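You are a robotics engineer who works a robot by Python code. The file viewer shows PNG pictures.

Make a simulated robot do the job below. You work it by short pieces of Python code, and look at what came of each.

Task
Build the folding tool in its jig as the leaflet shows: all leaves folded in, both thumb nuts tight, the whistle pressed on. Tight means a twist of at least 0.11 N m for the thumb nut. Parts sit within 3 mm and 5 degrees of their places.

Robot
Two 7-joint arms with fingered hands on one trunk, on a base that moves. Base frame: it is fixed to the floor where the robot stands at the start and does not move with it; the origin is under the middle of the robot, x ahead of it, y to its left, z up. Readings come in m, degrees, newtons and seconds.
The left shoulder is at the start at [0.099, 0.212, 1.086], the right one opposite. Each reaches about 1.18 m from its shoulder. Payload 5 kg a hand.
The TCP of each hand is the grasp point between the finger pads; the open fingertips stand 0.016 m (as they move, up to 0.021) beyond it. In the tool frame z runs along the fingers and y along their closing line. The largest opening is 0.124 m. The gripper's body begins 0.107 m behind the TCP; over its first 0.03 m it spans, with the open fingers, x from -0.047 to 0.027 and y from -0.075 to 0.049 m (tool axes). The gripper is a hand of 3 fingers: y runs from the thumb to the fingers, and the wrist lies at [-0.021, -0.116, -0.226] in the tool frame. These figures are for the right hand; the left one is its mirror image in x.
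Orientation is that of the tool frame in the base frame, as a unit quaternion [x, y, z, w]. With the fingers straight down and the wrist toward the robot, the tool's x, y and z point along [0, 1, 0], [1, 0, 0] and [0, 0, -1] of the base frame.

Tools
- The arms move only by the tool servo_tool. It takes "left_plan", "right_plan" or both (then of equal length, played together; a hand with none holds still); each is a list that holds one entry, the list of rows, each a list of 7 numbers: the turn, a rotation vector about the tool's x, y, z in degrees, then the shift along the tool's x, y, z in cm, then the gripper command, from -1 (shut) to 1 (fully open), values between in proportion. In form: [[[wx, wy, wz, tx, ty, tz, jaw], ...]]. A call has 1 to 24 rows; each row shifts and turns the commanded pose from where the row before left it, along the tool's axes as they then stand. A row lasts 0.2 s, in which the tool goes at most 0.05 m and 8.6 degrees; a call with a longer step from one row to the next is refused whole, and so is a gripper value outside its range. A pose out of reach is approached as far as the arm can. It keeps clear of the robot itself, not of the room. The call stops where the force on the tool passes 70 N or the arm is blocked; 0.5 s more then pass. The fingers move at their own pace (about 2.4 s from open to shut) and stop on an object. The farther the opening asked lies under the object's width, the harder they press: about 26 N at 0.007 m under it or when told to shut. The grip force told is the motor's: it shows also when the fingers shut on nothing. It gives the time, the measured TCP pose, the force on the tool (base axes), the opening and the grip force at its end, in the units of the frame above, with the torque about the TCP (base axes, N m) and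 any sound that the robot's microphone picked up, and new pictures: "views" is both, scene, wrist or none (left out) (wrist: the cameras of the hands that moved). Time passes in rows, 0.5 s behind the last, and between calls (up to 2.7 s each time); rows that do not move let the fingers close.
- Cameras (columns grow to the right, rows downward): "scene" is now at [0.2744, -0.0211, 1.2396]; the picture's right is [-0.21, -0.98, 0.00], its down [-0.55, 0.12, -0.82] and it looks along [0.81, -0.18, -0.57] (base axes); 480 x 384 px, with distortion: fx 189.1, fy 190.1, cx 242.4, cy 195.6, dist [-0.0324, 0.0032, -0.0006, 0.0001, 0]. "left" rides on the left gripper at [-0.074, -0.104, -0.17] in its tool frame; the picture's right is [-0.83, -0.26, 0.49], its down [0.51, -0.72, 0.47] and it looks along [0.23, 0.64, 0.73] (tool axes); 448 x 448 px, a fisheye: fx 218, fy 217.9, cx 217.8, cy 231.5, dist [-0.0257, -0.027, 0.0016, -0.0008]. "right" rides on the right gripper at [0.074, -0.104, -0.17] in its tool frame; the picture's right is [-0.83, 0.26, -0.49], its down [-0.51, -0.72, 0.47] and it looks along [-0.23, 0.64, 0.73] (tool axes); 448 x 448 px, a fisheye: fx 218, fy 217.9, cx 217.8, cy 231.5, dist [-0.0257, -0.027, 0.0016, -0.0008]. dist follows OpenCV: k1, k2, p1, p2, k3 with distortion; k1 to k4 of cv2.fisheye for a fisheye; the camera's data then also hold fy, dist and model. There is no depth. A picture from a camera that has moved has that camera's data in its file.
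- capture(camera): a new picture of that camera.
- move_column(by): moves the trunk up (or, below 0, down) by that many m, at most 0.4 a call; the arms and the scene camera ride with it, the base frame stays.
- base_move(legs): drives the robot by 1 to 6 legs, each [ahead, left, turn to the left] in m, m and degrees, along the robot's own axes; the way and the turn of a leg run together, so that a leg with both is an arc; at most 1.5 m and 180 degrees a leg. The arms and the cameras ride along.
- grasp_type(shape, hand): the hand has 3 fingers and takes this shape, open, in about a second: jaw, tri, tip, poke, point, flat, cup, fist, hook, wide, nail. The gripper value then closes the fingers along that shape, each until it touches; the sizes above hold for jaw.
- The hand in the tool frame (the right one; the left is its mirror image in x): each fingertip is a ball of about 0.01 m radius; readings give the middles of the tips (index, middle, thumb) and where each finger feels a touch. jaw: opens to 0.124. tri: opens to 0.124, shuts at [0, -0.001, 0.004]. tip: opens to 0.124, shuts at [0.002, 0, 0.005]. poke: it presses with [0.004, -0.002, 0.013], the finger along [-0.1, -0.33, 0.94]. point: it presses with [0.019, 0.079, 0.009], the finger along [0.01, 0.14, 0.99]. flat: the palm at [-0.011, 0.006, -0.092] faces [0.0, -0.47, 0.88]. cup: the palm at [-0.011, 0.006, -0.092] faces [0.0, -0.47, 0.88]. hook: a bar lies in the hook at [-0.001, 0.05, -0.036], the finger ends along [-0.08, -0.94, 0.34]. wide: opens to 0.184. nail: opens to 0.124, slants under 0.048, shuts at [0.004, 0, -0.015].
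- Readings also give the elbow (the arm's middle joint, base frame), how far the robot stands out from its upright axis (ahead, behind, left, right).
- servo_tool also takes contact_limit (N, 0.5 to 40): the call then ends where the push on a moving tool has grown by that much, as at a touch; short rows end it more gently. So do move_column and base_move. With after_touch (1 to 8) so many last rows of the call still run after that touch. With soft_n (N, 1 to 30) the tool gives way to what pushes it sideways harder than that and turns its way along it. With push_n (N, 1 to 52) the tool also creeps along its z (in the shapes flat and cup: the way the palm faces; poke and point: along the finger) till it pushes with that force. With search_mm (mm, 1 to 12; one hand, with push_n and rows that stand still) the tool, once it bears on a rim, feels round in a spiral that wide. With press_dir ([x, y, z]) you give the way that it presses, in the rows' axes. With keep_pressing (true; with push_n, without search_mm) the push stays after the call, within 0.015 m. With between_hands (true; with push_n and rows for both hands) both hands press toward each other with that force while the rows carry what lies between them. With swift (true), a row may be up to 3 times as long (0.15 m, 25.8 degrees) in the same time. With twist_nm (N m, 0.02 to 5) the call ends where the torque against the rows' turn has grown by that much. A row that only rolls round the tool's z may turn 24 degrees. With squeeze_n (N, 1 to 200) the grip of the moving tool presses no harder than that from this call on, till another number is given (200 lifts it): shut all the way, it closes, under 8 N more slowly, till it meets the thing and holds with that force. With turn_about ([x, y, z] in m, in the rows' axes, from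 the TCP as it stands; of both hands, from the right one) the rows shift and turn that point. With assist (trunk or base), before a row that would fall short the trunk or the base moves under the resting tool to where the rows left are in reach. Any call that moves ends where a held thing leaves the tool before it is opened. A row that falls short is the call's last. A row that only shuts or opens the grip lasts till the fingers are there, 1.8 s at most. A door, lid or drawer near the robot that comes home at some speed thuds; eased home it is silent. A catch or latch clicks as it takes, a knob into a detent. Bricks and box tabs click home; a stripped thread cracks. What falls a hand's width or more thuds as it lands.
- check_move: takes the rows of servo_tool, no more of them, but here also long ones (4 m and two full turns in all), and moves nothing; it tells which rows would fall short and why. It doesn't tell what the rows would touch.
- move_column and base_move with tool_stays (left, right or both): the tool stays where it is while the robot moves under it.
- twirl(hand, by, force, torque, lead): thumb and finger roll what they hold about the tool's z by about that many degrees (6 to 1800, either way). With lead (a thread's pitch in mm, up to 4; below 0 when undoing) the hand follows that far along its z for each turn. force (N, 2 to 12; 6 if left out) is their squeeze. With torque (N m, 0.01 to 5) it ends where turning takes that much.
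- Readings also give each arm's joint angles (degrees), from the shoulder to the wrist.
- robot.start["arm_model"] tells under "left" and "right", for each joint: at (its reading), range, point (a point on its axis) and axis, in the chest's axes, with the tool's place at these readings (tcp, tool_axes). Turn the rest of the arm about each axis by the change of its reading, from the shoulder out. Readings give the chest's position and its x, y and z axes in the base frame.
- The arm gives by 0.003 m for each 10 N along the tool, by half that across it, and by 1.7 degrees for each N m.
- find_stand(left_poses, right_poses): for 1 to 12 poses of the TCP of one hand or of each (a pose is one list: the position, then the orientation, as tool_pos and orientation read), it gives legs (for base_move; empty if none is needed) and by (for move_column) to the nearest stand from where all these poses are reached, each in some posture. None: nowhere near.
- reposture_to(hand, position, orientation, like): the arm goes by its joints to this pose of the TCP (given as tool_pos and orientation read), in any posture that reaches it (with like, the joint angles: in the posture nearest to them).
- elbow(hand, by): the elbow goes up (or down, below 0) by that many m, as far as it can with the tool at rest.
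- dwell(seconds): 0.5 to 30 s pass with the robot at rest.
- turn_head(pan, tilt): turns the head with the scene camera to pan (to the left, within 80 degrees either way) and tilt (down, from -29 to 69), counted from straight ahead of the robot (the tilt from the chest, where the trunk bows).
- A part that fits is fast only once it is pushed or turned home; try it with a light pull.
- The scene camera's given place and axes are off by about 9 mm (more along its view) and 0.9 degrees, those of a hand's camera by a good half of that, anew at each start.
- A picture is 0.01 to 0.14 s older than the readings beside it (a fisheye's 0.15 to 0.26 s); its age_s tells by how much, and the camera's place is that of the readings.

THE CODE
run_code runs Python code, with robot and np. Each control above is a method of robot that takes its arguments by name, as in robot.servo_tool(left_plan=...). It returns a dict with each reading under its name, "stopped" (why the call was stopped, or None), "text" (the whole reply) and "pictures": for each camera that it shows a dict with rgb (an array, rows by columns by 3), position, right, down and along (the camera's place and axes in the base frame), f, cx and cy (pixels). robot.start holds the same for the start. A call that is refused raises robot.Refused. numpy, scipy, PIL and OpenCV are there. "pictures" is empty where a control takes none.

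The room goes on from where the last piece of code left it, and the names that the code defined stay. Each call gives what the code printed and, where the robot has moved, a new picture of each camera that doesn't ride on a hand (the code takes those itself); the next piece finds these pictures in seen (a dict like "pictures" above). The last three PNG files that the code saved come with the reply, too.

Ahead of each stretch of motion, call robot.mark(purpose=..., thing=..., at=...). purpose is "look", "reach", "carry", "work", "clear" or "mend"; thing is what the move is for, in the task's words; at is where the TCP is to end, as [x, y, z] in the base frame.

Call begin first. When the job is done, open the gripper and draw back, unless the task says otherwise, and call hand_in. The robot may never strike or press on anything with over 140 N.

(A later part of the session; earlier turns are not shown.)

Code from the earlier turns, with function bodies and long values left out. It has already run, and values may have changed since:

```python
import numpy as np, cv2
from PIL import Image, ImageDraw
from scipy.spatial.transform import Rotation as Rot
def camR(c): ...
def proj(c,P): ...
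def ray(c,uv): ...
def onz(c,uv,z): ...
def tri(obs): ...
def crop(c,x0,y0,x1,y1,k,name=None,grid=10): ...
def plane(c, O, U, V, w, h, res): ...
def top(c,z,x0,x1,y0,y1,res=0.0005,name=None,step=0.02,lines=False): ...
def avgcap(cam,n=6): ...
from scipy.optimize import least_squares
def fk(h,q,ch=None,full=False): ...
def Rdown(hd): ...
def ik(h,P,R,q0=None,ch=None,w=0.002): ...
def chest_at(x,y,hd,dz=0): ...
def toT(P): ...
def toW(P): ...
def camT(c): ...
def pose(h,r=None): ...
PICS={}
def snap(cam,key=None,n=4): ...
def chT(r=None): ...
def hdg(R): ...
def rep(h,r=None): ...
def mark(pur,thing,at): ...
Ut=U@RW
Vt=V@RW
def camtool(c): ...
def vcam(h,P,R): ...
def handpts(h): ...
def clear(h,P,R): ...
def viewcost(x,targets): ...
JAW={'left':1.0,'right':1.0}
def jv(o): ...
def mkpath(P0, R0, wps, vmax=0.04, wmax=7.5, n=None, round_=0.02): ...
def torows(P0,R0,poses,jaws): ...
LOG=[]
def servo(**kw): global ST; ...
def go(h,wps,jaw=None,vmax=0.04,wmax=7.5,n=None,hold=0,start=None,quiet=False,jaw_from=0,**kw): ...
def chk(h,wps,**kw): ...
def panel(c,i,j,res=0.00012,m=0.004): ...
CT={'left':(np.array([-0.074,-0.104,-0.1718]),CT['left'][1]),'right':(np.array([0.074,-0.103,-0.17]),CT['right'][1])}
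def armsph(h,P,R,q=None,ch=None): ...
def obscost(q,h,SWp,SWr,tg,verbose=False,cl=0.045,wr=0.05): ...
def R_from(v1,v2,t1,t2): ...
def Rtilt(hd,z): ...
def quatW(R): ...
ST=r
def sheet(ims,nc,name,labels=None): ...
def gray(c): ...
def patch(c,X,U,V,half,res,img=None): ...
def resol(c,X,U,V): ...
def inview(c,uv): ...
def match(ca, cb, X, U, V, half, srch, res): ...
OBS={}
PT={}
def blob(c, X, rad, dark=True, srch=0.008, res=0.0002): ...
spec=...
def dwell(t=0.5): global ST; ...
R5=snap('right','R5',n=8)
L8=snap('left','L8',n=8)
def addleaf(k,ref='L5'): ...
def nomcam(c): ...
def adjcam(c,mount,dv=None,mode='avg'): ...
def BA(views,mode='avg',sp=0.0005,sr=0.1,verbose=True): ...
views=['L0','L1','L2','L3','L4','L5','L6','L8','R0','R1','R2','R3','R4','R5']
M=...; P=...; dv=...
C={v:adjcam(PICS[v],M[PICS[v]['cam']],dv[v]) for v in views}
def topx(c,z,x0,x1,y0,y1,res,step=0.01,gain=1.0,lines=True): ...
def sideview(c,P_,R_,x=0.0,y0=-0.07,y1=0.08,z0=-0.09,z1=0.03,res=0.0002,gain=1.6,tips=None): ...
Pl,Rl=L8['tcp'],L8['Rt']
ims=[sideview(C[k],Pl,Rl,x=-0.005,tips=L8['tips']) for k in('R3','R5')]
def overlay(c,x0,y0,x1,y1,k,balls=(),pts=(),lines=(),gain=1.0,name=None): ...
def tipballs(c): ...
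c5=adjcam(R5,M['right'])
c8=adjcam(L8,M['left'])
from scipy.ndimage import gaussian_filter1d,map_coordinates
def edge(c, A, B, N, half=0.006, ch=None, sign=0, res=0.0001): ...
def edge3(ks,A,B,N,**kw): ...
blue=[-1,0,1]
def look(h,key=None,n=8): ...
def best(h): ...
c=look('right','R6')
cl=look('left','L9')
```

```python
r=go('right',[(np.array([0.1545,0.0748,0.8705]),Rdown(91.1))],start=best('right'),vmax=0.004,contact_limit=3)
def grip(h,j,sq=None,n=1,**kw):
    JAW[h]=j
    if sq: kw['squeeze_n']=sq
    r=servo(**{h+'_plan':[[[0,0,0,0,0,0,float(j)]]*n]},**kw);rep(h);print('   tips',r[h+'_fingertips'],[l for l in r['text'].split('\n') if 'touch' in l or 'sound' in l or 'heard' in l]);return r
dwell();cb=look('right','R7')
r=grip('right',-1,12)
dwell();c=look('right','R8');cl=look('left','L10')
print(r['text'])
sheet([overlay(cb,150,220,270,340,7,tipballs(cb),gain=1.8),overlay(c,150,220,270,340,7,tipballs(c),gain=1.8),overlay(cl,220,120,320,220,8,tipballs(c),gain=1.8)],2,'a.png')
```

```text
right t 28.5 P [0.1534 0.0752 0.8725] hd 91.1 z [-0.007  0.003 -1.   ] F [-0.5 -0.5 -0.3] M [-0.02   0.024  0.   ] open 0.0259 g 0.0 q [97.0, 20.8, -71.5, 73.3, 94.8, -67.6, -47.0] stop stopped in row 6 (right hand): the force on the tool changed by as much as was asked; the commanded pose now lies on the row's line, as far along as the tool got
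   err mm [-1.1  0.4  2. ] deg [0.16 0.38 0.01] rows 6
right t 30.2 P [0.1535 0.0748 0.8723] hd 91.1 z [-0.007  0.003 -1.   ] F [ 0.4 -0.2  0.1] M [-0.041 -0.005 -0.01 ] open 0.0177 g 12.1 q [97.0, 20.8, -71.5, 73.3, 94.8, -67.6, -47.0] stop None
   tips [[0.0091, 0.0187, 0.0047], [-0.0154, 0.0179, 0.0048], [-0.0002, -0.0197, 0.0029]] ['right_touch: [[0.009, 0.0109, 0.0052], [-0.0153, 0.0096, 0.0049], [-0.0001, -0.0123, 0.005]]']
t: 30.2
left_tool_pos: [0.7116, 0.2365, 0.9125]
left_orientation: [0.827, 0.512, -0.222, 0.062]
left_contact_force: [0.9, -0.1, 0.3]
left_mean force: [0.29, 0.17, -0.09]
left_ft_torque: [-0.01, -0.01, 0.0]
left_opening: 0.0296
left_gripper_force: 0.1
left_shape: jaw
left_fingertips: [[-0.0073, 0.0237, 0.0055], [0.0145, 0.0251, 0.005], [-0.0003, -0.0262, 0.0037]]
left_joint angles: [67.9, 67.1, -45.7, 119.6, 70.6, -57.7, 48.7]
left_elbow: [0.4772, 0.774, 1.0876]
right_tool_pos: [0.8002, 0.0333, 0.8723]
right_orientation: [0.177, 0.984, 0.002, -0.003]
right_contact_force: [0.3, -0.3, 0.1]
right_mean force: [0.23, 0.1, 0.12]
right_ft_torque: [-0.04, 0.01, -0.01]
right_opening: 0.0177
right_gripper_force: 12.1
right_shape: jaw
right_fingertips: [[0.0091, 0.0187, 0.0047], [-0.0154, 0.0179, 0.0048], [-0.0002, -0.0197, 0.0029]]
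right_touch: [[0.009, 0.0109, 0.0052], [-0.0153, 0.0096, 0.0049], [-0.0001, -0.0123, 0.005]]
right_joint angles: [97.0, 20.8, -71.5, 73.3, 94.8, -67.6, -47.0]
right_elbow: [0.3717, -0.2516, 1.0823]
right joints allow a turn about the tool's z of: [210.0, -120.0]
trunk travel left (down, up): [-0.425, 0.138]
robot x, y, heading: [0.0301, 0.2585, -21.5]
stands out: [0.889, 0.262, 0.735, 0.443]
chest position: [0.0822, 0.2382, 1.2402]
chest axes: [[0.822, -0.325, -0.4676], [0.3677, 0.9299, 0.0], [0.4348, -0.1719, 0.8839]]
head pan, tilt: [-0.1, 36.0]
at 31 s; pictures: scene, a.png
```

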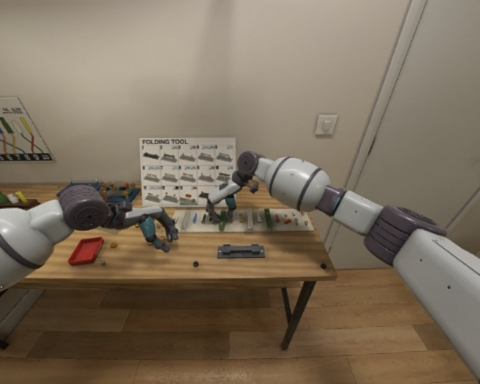

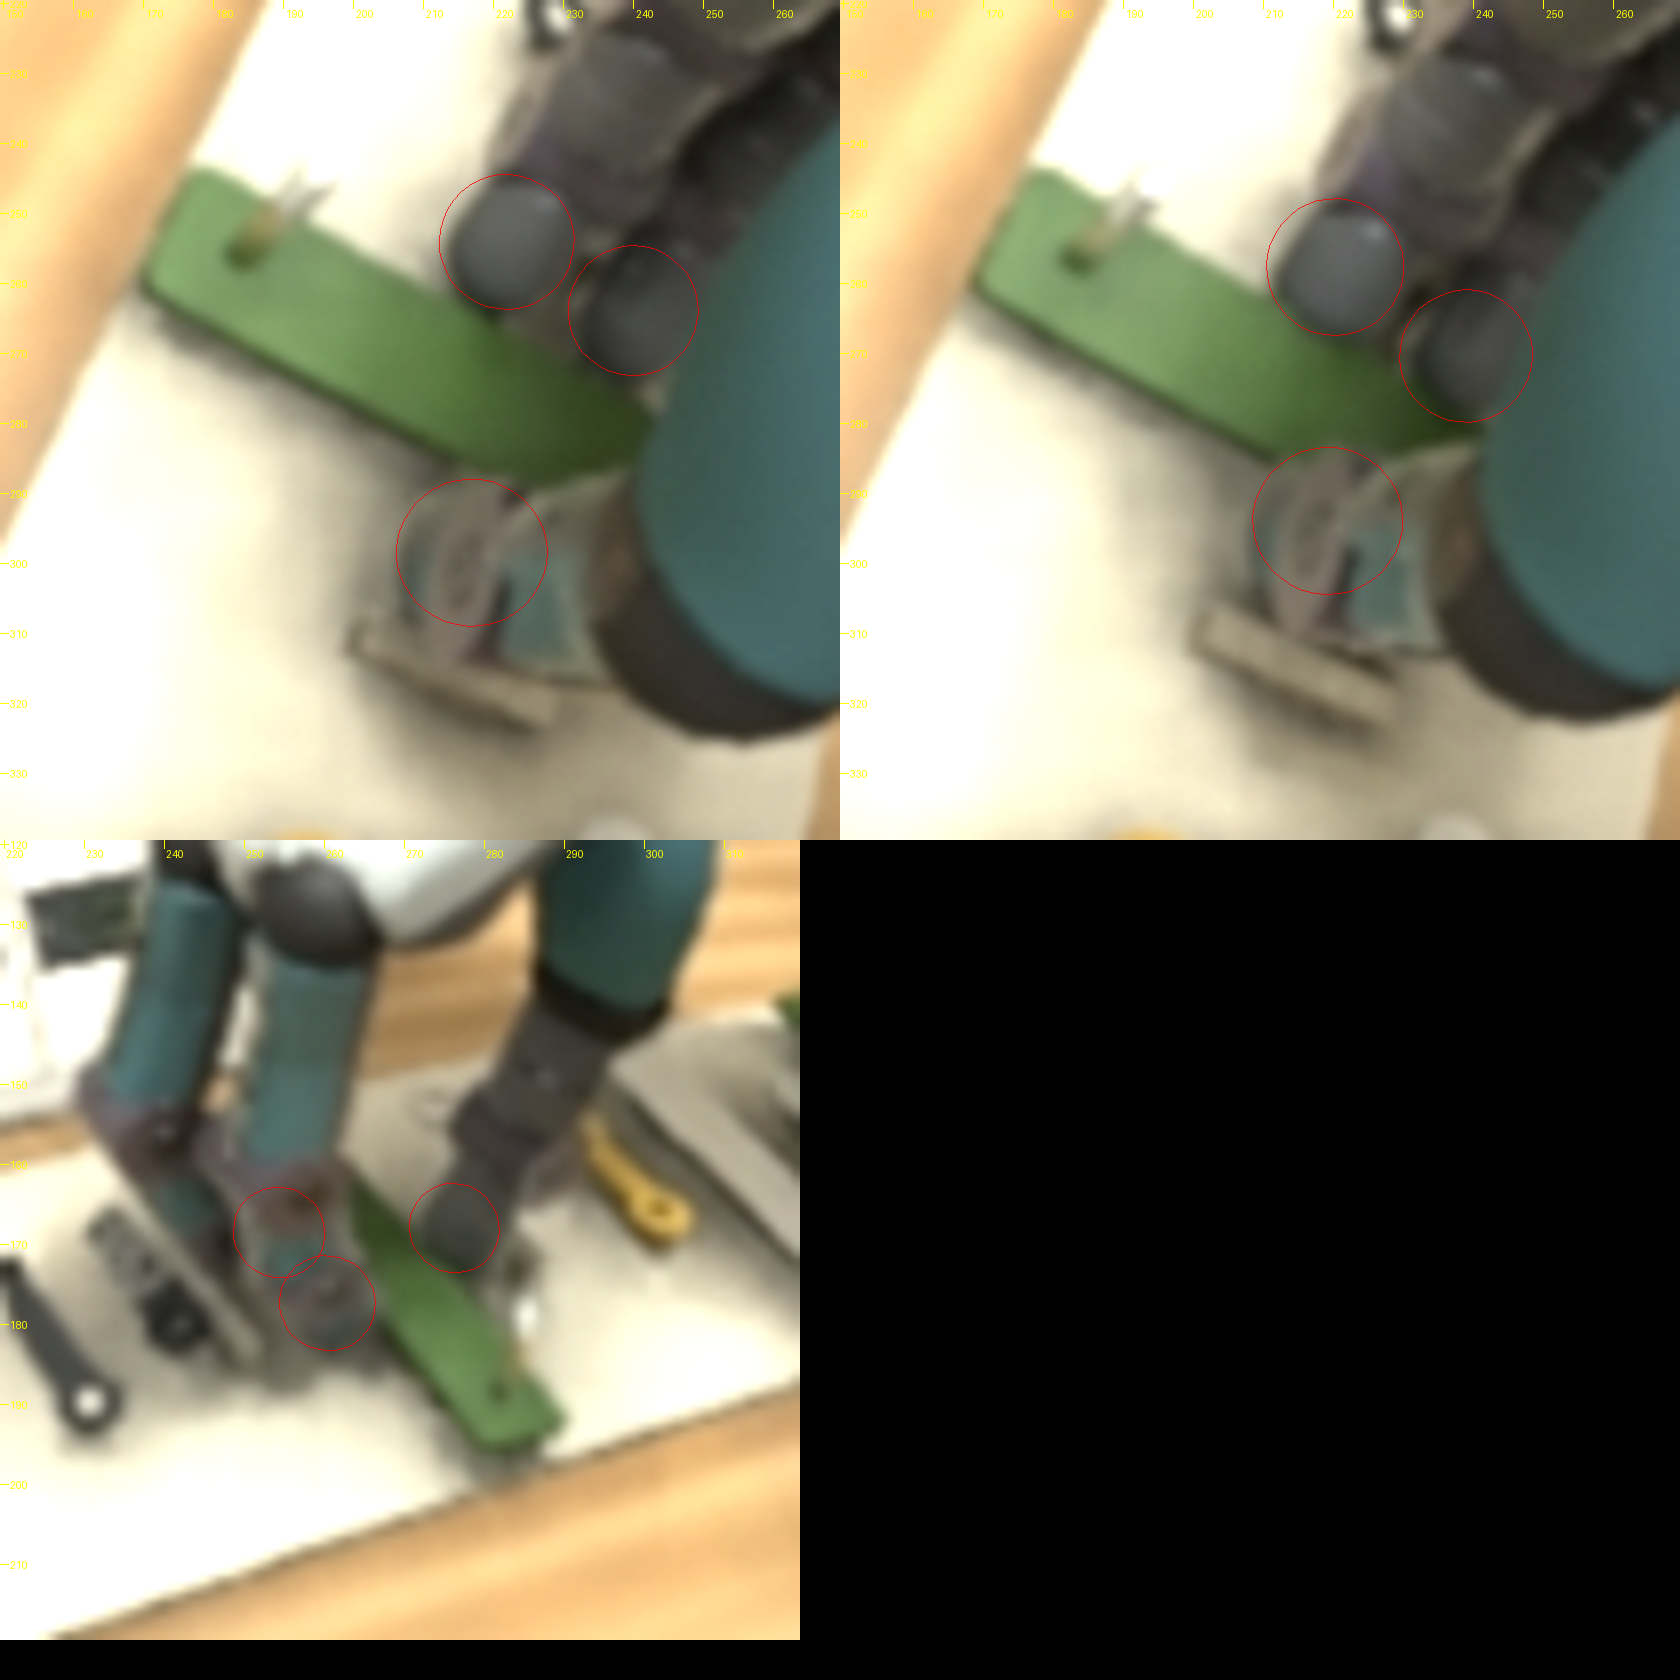

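```python
mark('carry','green scale with the two pins',[0.0045,0.0007,0.8775])
P0,R0_=best('right')
r=go('right',[(P0+[0,0,0.025],R0_),(np.array([0.11,0.055,0.918]),Rdown(65)),(np.array([0.025,0.008,0.912]),Rdown(12)),(np.array([0.0045,0.0007,0.890]),Rdown(0))],start=(P0,R0_),vmax=0.025,wmax=7)
dwell();rep('right');print(ST.get('right_touch'),best('right'))
c=look('right','R9');cl=look('left','L11')
crop(c,0,0,448,448,2,'a.png',grid=50)
sheet([overlay(c,140,210,280,350,6,gain=1.8),overlay(cl,290,160,400,270,8,gain=1.8)],2,'b.png')
sheet([topx(cc,z,-0.035,0.04,-0.09,0.09,0.0002,gain=2,lines=False) for z in(0.885,0.868) for cc in(c,cl)],2,'c.png')
```

```text
right t 31.7 P [0.1538 0.0753 0.8892] hd 91.4 z [-0.005  0.005 -1.   ] F [ 0.4 -0.5  0. ] M [-0.037 -0.015  0.01 ] open 0.0022 g 0.2 q [97.7, 20.9, -70.5, 74.0, 94.7, -68.8, -46.2] stop stopped in row 3 (right hand): the held thing left the tool; the commanded pose is now the measured one
   err mm [149.3  74.6  -0.8] deg [ 0.46 -0.   91.35] rows 17
right t 32.2 P [0.1538 0.0756 0.8895] hd 91.4 z [-0.005  0.003 -1.   ] F [-0.2  0.  -0.8] M [-0.017  0.015 -0.03 ] open 0.0001 g 12.0 q [97.7, 20.9, -70.5, 74.0, 94.7, -68.8, -46.2] stop None
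None (array([0.1536, 0.0744, 0.8893]), array([[-0.9997, -0.0231, -0.0031],
       [-0.0231,  0.9997,  0.0027],
       [ 0.003 ,  0.0028, -1.    ]]))
at 32 s; pictures: scene, a.png, b.png, c.png
```

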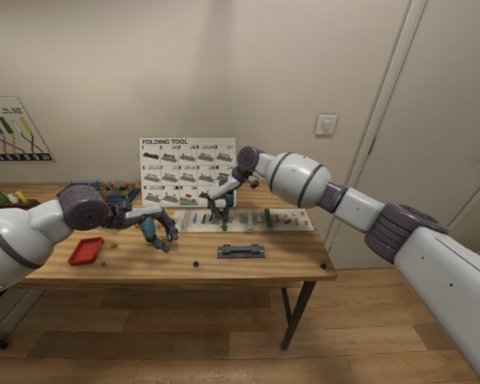

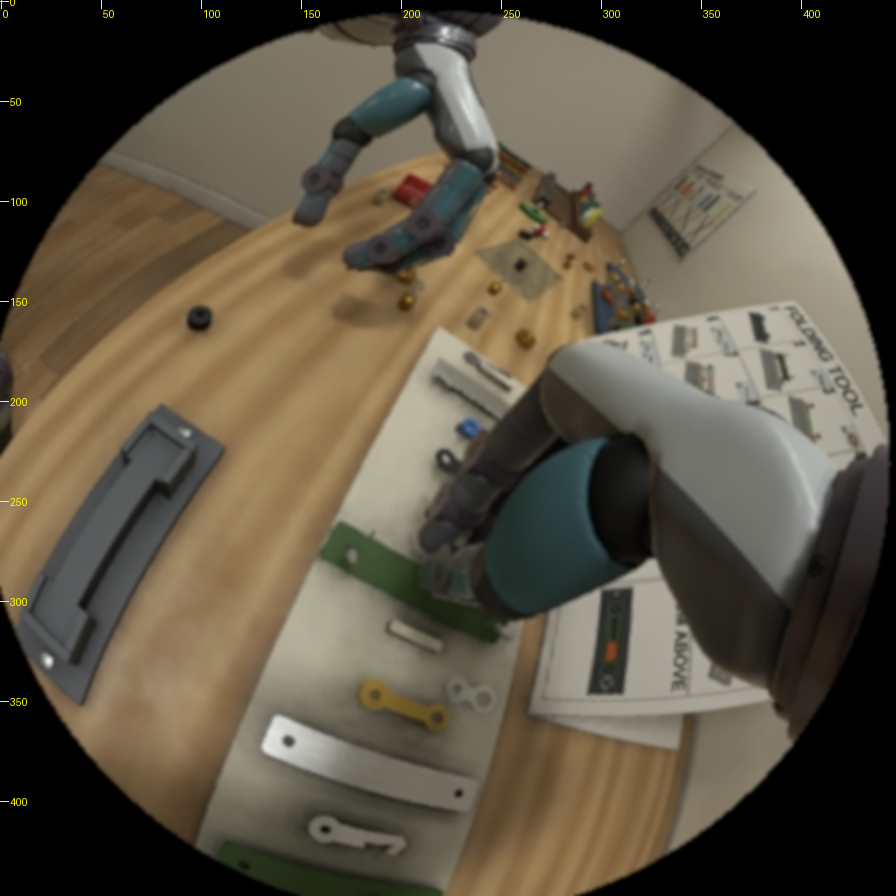

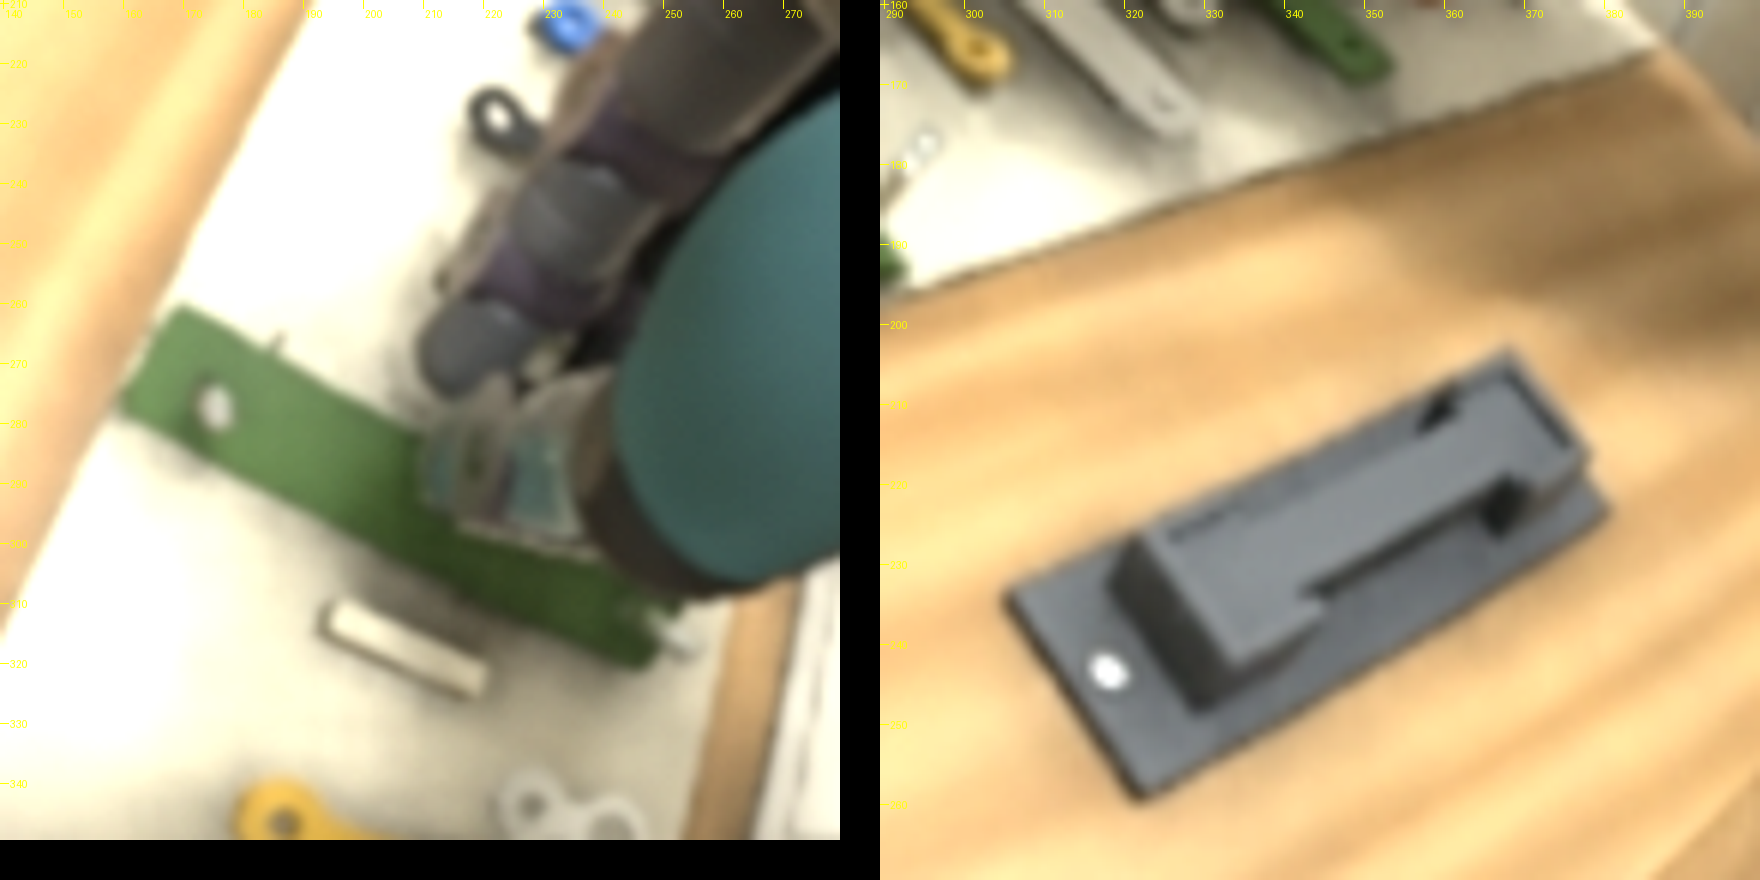

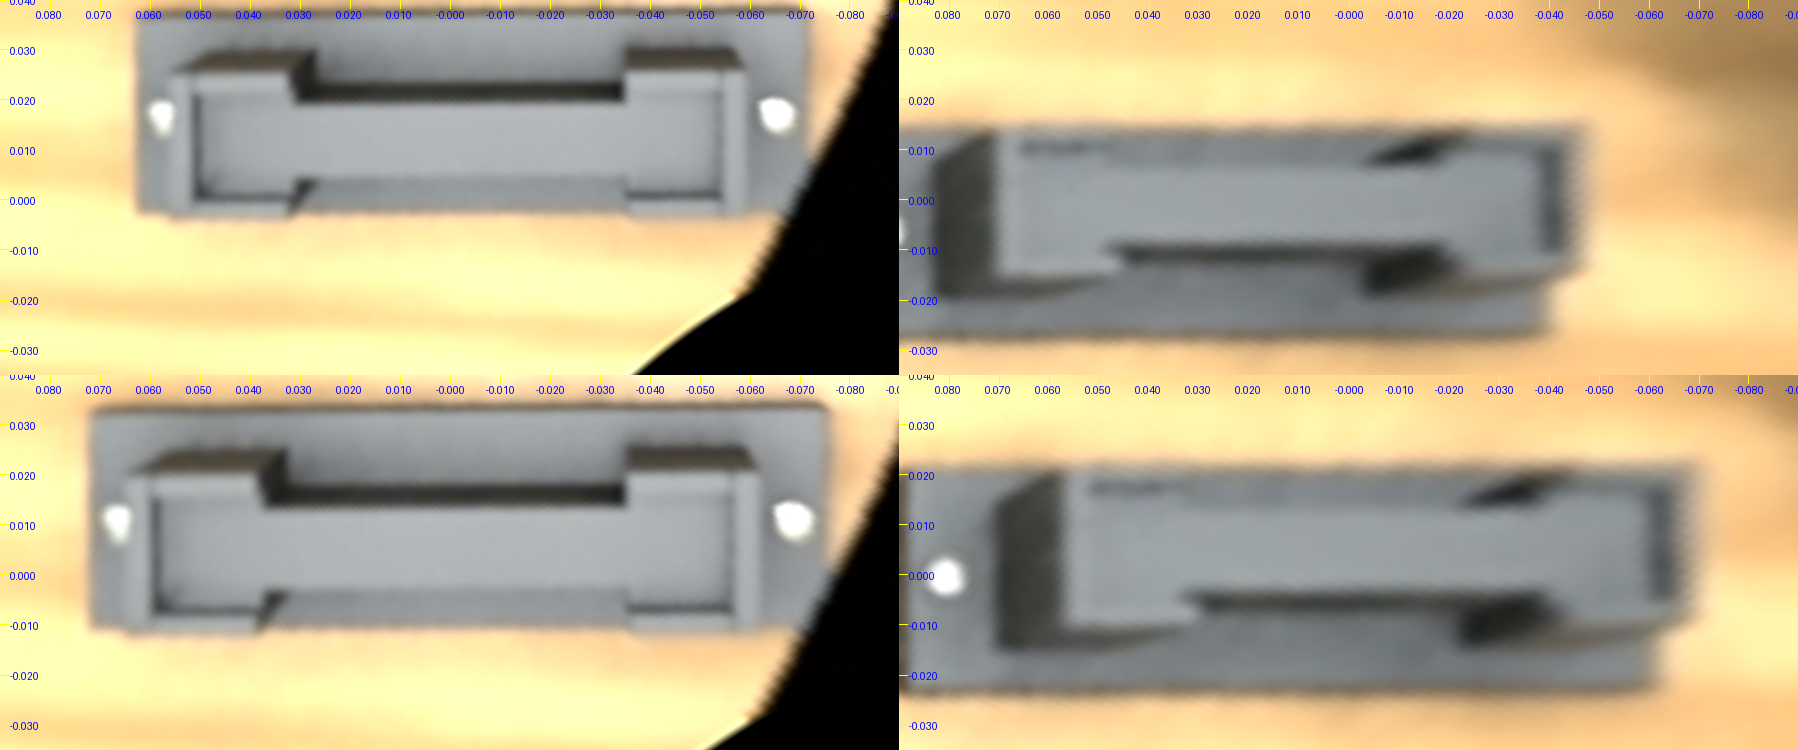

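```python
sheet([overlay(c,150,230,280,340,7,tipballs(c),gain=1.6),overlay(cl,215,130,325,220,8,tipballs(c),gain=1.6)],2,'a.png')
sheet([overlay(C[k],225,140,305,210,10,gain=1.6) for k in('L9','L10','L11')]+[overlay(C['R8'],160,235,240,305,10,gain=1.6)],2,'b.png',['L9','L10','L11','R8'])
cs_=snap('scene',n=12);crop(cs_,185,195,265,240,14,'c.png')
for k in ('R7','R8'):
    pass
print([ (kw.keys(),r_.get('right_touch'),r_['right_fingertips'],r_['right_opening']) for kw,r_ in LOG[-3:]]);print(LOG[-1][1]['text'])
```

```text
[(dict_keys(['right_plan', 'contact_limit']), [None, None, [0.0037, -0.0342, 0.0095]], [[0.0084, 0.024, 0.005], [-0.015, 0.0247, 0.0051], [0.0, -0.0243, 0.0044]], 0.0259), (dict_keys(['right_plan', 'squeeze_n']), [[0.009, 0.0109, 0.0052], [-0.0153, 0.0096, 0.0049], [-0.0001, -0.0123, 0.005]], [[0.0091, 0.0187, 0.0047], [-0.0154, 0.0179, 0.0048], [-0.0002, -0.0197, 0.0029]], 0.0177), (dict_keys(['right_plan']), None, [[0.0092, 0.0121, 0.0056], [-0.015, 0.0109, 0.0051], [0.0005, -0.0133, 0.0042]], 0.0022)]
t: 31.7
left_tool_pos: [0.7132, 0.2376, 0.9119]
left_orientation: [0.827, 0.512, -0.222, 0.062]
left_contact_force: [0.6, -0.3, -0.5]
left_ft_torque: [-0.02, 0.04, 0.02]
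left_opening: 0.0296
left_gripper_force: 0.1
left_shape: jaw
left_fingertips: [[-0.0073, 0.0237, 0.0055], [0.0145, 0.0251, 0.005], [-0.0003, -0.0262, 0.0037]]
left_joint angles: [67.9, 67.1, -45.7, 119.6, 70.6, -57.7, 48.8]
left_elbow: [0.4772, 0.774, 1.0876]
right_tool_pos: [0.8007, 0.0337, 0.8892]
right_orientation: [0.175, 0.985, 0.003, -0.002]
right_contact_force: [0.2, -0.6, 0.0]
right_ft_torque: [-0.04, 0.0, 0.01]
right_opening: 0.0022
right_gripper_force: 0.2
right_shape: jaw
right_fingertips: [[0.0092, 0.0121, 0.0056], [-0.015, 0.0109, 0.0051], [0.0005, -0.0133, 0.0042]]
right_joint angles: [97.7, 20.9, -70.5, 74.0, 94.7, -68.8, -46.2]
right_elbow: [0.374, -0.2566, 1.082]
right joints allow a turn about the tool's z of: [210.0, -120.0]
trunk travel left (down, up): [-0.425, 0.138]
robot x, y, heading: [0.0302, 0.2585, -21.5]
stands out: [0.889, 0.261, 0.735, 0.444]
chest position: [0.0827, 0.2373, 1.239]
chest axes: [[0.8216, -0.325, -0.4683], [0.3677, 0.9299, -0.0003], [0.4356, -0.172, 0.8836]]
head pan, tilt: [-0.1, 36.0]
stopped in row 3 (right hand): the held thing left the tool; the commanded pose is now the measured one
at 32 s; pictures: a.png, b.png, c.png
```

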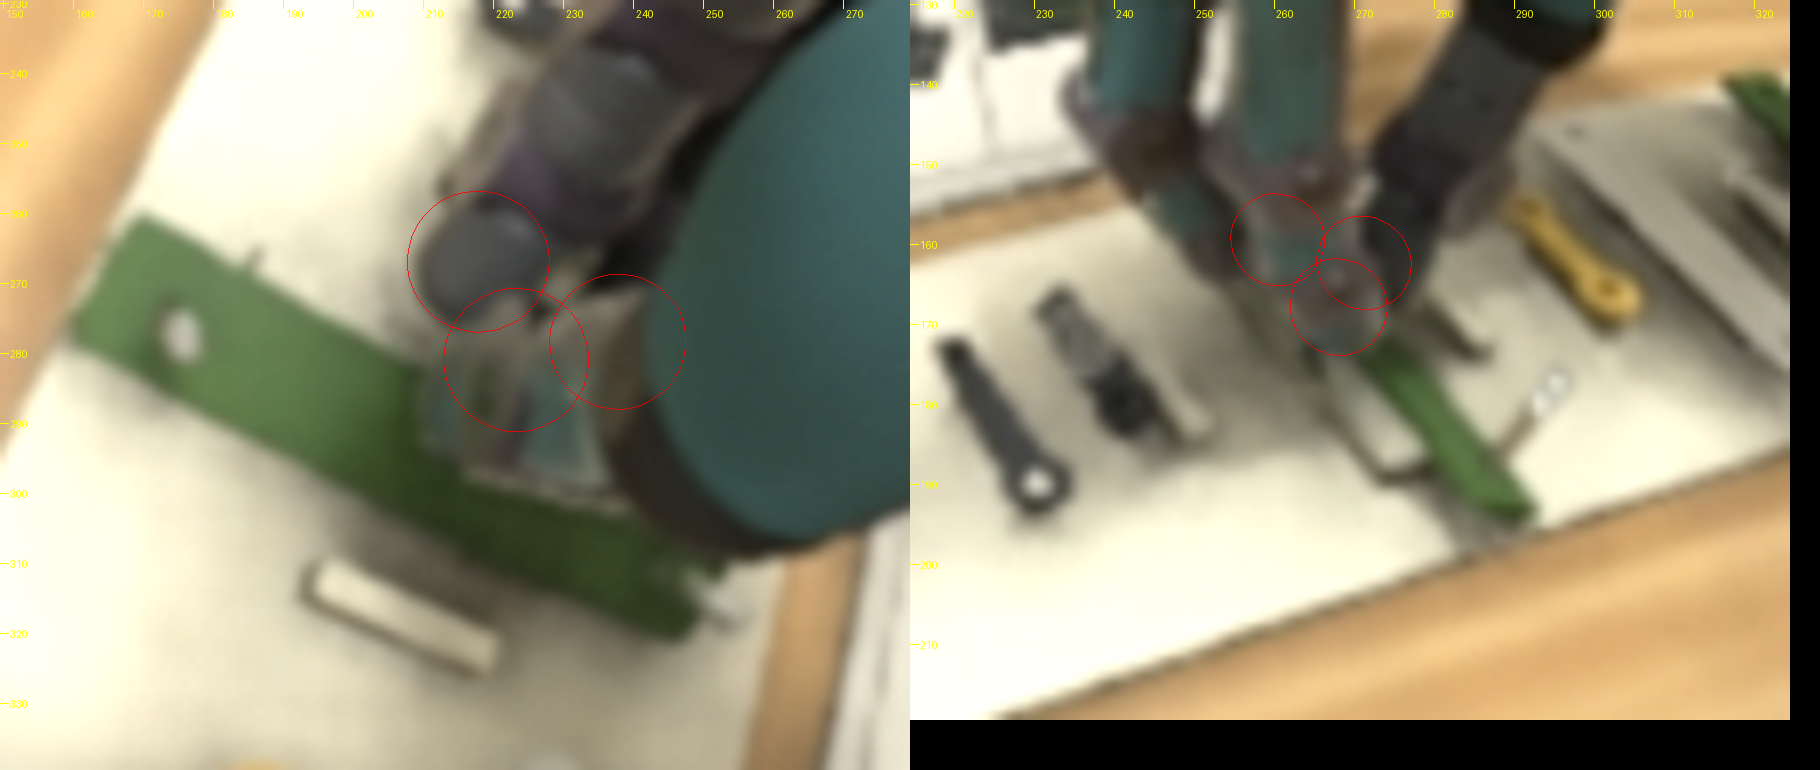

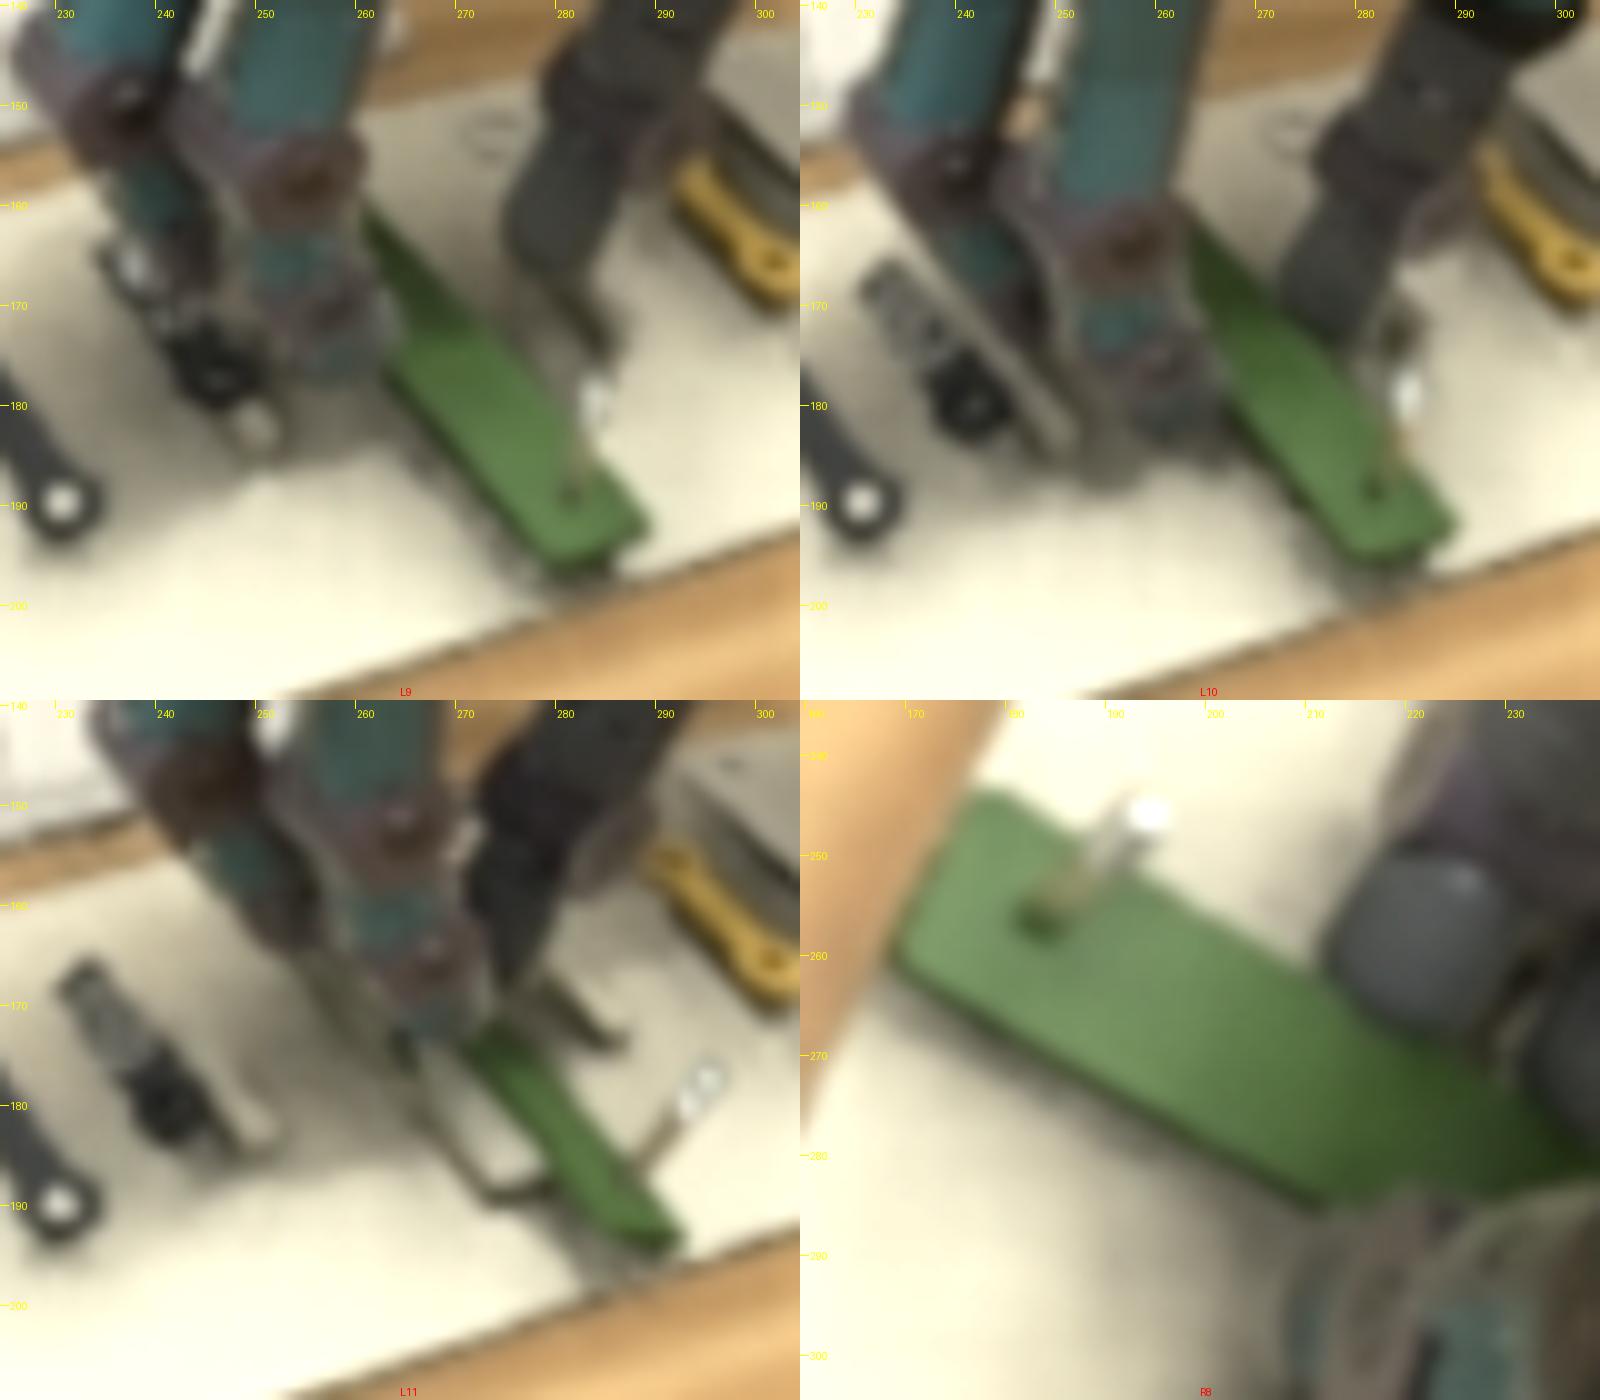

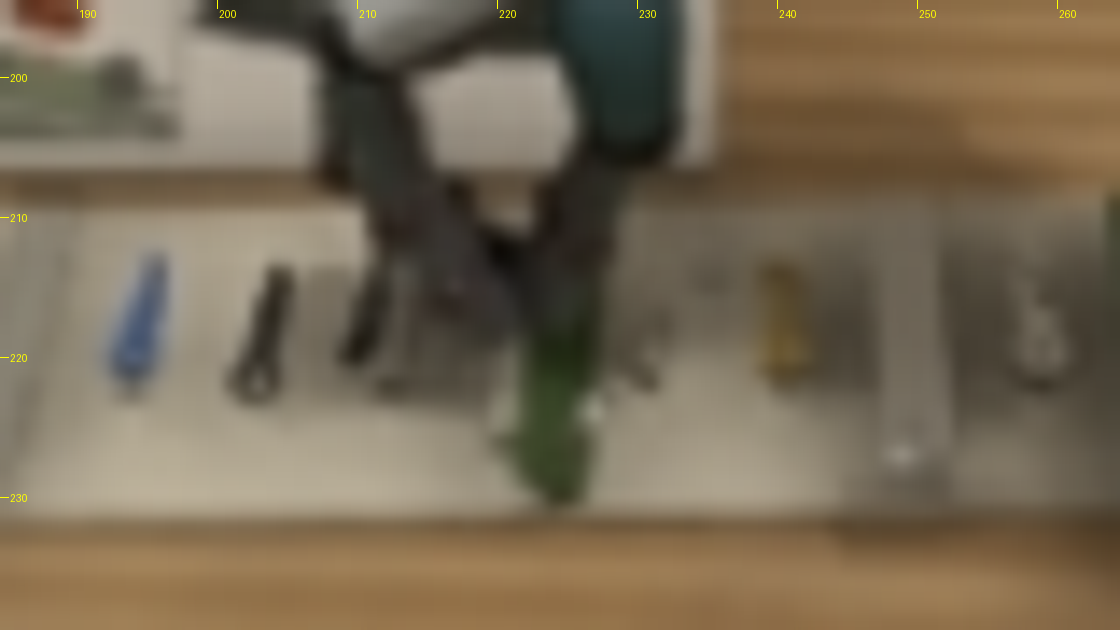

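```python
def localize(key,refs=None,sp=0.0007,sr=0.15,extra=(),verbose=True):
    c=PICS[key];h=c['cam'];c0=adjcam(c,M[h]);X=[];uv=[];w=[]
    for nm,o in OBS.items():
        if not nm.startswith('lf') or nm not in P: continue
        Xp=P[nm]
        if resol(c0,Xp,Ut,Vt)[1]>3.8: continue
        m=match(C['L5'],c0,Xp,Ut,Vt,0.014,0.004,0.0005)
        if m and m[1]>0.9: X.append(Xp);uv.append(m[0]);w.append(1/0.3)
    nl=len(X);nms=[]
    for nm in FIX:
        Xp=P[nm];u=proj(c0,Xp)
        if not inview(c0,u+np.array([[-5,-5],[5,5],[5,-5],[-5,5]])): continue
        b=blob(c0,Xp,*spec[nm],srch=0.003)
        if b and b[1]>0.85: X.append(Xp);uv.append(b[0]);w.append(1/0.2);nms.append(nm)
    for Xp,u,sg in extra: X.append(Xp);uv.append(u);w.append(1/sg)
    X=np.array(X);uv=np.array(uv);w=np.array(w);sg=np.r_[[sp]*3,[np.radians(sr)]*3]
    f=lambda d:np.r_[((proj(adjcam(c,M[h],d*sg),X)-uv)*w[:,None]).ravel(),d]
    d=least_squares(f,np.zeros(6),loss='soft_l1',f_scale=2).x*sg
    c2=adjcam(c,M[h],d);c2['tcpv']=c['tcp']+d[:3];C[key]=c2;dv[key]=d
    t,Rm=CT[h];o,Rc=c['nom'];Rn=Rc@Rm.T;Pn=o-Rn@t;dR=Rot.from_rotvec(d[3:]).as_matrix()
    c2['tcp']=c['tcp']+dR@(Pn-c['tcp'])+d[:3];c2['Rt']=dR@Rn
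    e=proj(c2,X)-uv
    if verbose: print(key,'leaf pts',nl,'rms',np.sqrt(np.mean(e[:nl]**2)).round(2) if nl else None,{n:e[nl+i].round(1).tolist() for i,n in enumerate(nms)},'d',(d[:3]*1000).round(2),np.degrees(d[3:]).round(2),'tcp',c2['tcp'])
    return c2
FIX=['jsL','jsR','nutL','l2n','l2f','l1n','l1f','tsn']
for k in('R6','R7','R8','R9','L9','L10','L11'): localize(k)
c,cl=C['R9'],C['L11']
print('tip',tri([(c,(175.3,277.5)),(cl,(295.3,177.3))]))
print('cornerL',tri([(c,(169,260.5)),(cl,(285,193.5))]))
print('cornerR',tri([(c,(159,277)),(cl,(292.5,193.5))]))
sheet([overlay(c,150,250,200,300,14,gain=1.3),overlay(cl,260,160,310,210,14,gain=1.3),overlay(c,220,285,270,335,14,gain=1.6)],3,'a.png')
```

```text
R6 leaf pts 21 rms 0.18 {'jsL': [-1.1, -0.1], 'nutL': [-1.2, 0.2], 'l2n': [0.3, -0.5], 'l2f': [-0.1, -0.1]} d [-0.85 -0.17 -0.33] [ 0.05  0.02 -0.  ] tcp [0.1552 0.0739 0.8837]
R7 leaf pts 22 rms 0.14 {'jsL': [-1.5, -0.1], 'nutL': [-1.2, 0.1], 'l2n': [0.3, -0.6], 'l2f': [-0.0, -0.1], 'l1n': [0.2, 0.8]} d [-1.03  0.15 -0.43] [-0.02 -0.16 -0.07] tcp [0.1527 0.0747 0.8719]
R8 leaf pts 22 rms 0.18 {'jsL': [-1.0, -0.1], 'nutL': [-0.7, 0.1], 'l2n': [0.5, -0.7], 'l2f': [0.1, -0.2], 'l1n': [-1.1, 0.0]} d [-1.09  0.02 -0.4 ] [ 0.03 -0.09 -0.  ] tcp [0.1526 0.0742 0.8719]
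R9 leaf pts 20 rms 0.22 {'jsL': [-0.9, -0.1], 'nutL': [-1.1, 0.3], 'l2n': [0.3, -0.5], 'l2f': [-0.1, -0.0]} d [-1.5  -0.37  0.26] [ 0.09 -0.08 -0.05] tcp [0.1521 0.074  0.8895]
L9 leaf pts 90 rms 0.07 {'jsL': [-0.4, -0.2], 'nutL': [0.0, 0.2], 'l1f': [0.1, -0.1]} d [ 0.24  1.02 -0.51] [-0.01 -0.04  0.07] tcp [-0.0024  0.2326  0.9122]
L10 leaf pts 90 rms 0.08 {'jsL': [-0.3, -0.2], 'nutL': [0.1, 0.2], 'l1f': [0.0, -0.0], 'tsn': [-0.3, 0.0]} d [ 0.27  0.79 -0.73] [ 0.01 -0.08  0.1 ] tcp [-0.0023  0.2323  0.912 ]
L11 leaf pts 90 rms 0.09 {'jsL': [-0.3, -0.1], 'nutL': [0.2, 0.1], 'l2f': [-0.2, 0.5], 'l1f': [0.0, -0.0], 'tsn': [-0.3, 0.2]} d [-0.67 -0.05 -0.63] [ 0.05 -0.12  0.12] tcp [-0.0026  0.2321  0.9123]
tip (array([0.1092, 0.0502, 0.8837]), [array([ 0.3, -0. ]), array([0.1, 0.1])])
cornerL (array([0.0997, 0.0729, 0.8635]), [array([ 0.2, -0. ]), array([0.1, 0.1])])
cornerR (array([0.0996, 0.0551, 0.8562]), [array([ 0.9, -0. ]), array([0.4, 0.4])])
at 32 s; pictures: none, as the robot has not moved
```

```python
for k in('yel','clip','blue'): OBS.pop(k,None)
spec['tsf']=(.0023,1);P['tsf']=PT['tsf']=onz(C['R3'],(272,344.7),P['tsn'][2]);OBS['tsf']={}
spec['nutR']=(.0025,1);P['nutR']=PT['nutR']=onz(C['R2'],(170,416),0.8585);OBS['nutR']={}
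FIX=['jsL','jsR','nutL','l2n','l2f','l1n','l1f','tsn','tsf']
def collect(keys):
    for k in keys:
        c0=C[k]
        if not any(k in o for n,o in OBS.items() if n.startswith('lf')): addleaf(k)
        for nm in FIX:
            OBS[nm].pop(k,None);u=proj(c0,P[nm])
            if not inview(c0,u+np.array([[-5,-5],[5,5],[5,-5],[-5,5]])): continue
            if resol(c0,P[nm],[1,0,0],[0,1,0])[1]>2.6: continue
            b=blob(c0,P[nm],*spec[nm],srch=0.003)
            if b and b[1]>0.86: OBS[nm][k]=b[0]
views=views+['R6','R7','R9','L9','L11']
for it in range(2):
    collect(views);M,dv2,P2=BA(views);P.update(P2);PT.update(P2);dv.update(dv2)
    for v in views: C[v]=adjcam(PICS[v],M[PICS[v]['cam']],dv[v])
for k in FIX: print(k,P[k],{v:(proj(C[v],P[k])-uv).round(1).tolist() for v,uv in OBS[k].items()})
for v in views: print(v,(dv[v][:3]*1000).round(2),np.degrees(dv[v][3:]).round(2))
c,cl=C['R9'],C['L11']
sheet([overlay(c,150,250,200,300,12,gain=1.3),overlay(cl,260,160,310,210,12,gain=1.3),overlay(c,220,285,270,335,12,gain=1.6)],3,'a.png')
```

```text
avg chi2 1586 dof 2110 prior 35
left [-1.33  0.22 -1.1 ] [ 0.405  0.04  -0.446] sd [0.5  0.92 0.81] [0.064 0.076 0.073]
right [-3.83 -1.85 -1.43] [-0.179  0.531  0.082] sd [0.71 0.65 0.91] [0.073 0.065 0.071]
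avg chi2 1588 dof 2113 prior 35
left [-1.31  0.19 -1.1 ] [ 0.403  0.038 -0.447] sd [0.5  0.91 0.81] [0.064 0.076 0.073]
right [-3.84 -1.86 -1.43] [-0.181  0.533  0.084] sd [0.7  0.65 0.91] [0.072 0.065 0.071]
jsL [0.0045 0.0734 0.8574] {'L0': [-0.3, -0.4], 'L1': [-0.2, -0.4], 'L5': [-0.2, -0.0], 'L6': [-0.2, -0.1], 'L8': [-0.3, -0.2], 'R4': [-0.2, -0.2], 'R5': [-0.0, -0.2], 'R6': [-0.6, 0.1], 'R7': [-1.0, 0.1], 'R9': [-0.3, -0.0], 'L9': [-0.3, -0.1], 'L11': [-0.3, -0.1]}
jsR [ 0.0047 -0.0708  0.8565] {'R1': [-0.2, 0.0], 'R2': [-0.0, -0.2], 'R3': [-0.2, -0.0], 'R4': [0.1, 0.2], 'R5': [-0.0, 0.1]}
nutL [-0.0439  0.1464  0.8617] {'L0': [0.0, 0.1], 'L1': [-0.2, 0.0], 'L5': [-0.4, -0.1], 'L6': [-0.1, -0.3], 'L8': [-0.1, -0.2], 'R2': [-0.2, -0.2], 'R3': [-0.5, -0.1], 'R4': [-0.2, 0.0], 'R5': [-0.2, 0.0], 'R6': [-0.2, 0.1], 'R7': [-0.2, -0.0], 'R9': [-0.1, 0.0], 'L9': [-0.3, -0.1], 'L11': [-0.1, -0.3]}
l2n [ 0.1196 -0.0369  0.8648] {'L5': [-0.1, -0.1], 'R2': [-0.1, -0.1], 'R3': [-0.0, 0.0], 'R4': [-0.1, 0.1], 'R5': [0.0, 0.1], 'R6': [-0.0, 0.1], 'R7': [-0.1, -0.1], 'R9': [0.1, -0.0]}
l2f [ 0.2099 -0.0369  0.8639] {'L5': [0.0, -0.0], 'R4': [-0.0, -0.0], 'R5': [0.1, 0.0], 'R6': [0.0, 0.1], 'R7': [-0.2, -0.1], 'R9': [0.1, 0.0]}
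l1n [0.1191 0.2252 0.8657] {'L1': [-0.0, -0.1], 'L3': [-0.2, 0.0], 'L4': [-0.1, 0.1], 'L5': [-0.0, 0.0], 'R4': [0.2, 0.1], 'R5': [0.2, 0.1], 'R7': [0.2, 0.9], 'R9': [-1.4, -0.4]}
l1f [0.2092 0.2257 0.8651] {'L2': [-0.0, 0.1], 'L3': [0.0, -0.0], 'L4': [-0.0, 0.0], 'L5': [0.0, -0.1]}
tsn [ 0.1201 -0.1118  0.867 ] {'R0': [0.0, 0.0], 'R2': [0.1, -0.0], 'R3': [0.1, 0.1], 'R4': [-0.0, -0.2]}
tsf [ 0.2088 -0.1114  0.8682] {'R3': [0.1, 0.1], 'R4': [-0.0, -0.1]}
L0 [ 0.43 -0.25 -0.07] [-0.06  0.03 -0.02]
L1 [0.07 0.13 0.02] [-0.08 -0.01  0.  ]
L2 [-0.1  -0.99  1.25] [-0.06  0.29 -0.16]
L3 [-1.19  6.89  0.21] [ 0.21  0.1  -0.56]
L4 [ 0.3  -0.19  0.67] [-0.    0.14  0.02]
L5 [0.55 1.17 0.1 ] [ 0.35 -0.26  0.22]
L6 [-0.12 -0.78 -0.44] [0.28 0.11 0.38]
L8 [-0.37 -0.17 -0.18] [-0.02 -0.03  0.01]
R0 [-0.05 -0.11 -0.23] [-0.09  0.03 -0.  ]
R1 [-0.3   0.16 -0.03] [0.01 0.05 0.05]
R2 [ 0.78  0.03 -0.02] [ 0.08 -0.01  0.01]
R3 [ 0.03 -1.39 -0.68] [-0.01 -0.16 -0.16]
R4 [-1.17 -2.13  0.24] [ 0.02  0.08 -0.56]
R5 [ 0.5  -0.31  0.06] [-0.01 -0.03 -0.01]
R6 [-0.04  0.01 -0.15] [0.05 0.1  0.02]
R7 [-0.18  0.31  0.01] [-0.05 -0.08 -0.04]
R9 [-0.73 -0.25  0.38] [ 0.07 -0.03 -0.06]
L9 [ 0.32  0.7  -0.33] [-0.01 -0.04  0.04]
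L11 [-0.67 -0.1  -0.14] [-0.01 -0.07  0.04]
at 32 s; pictures: a.png
```

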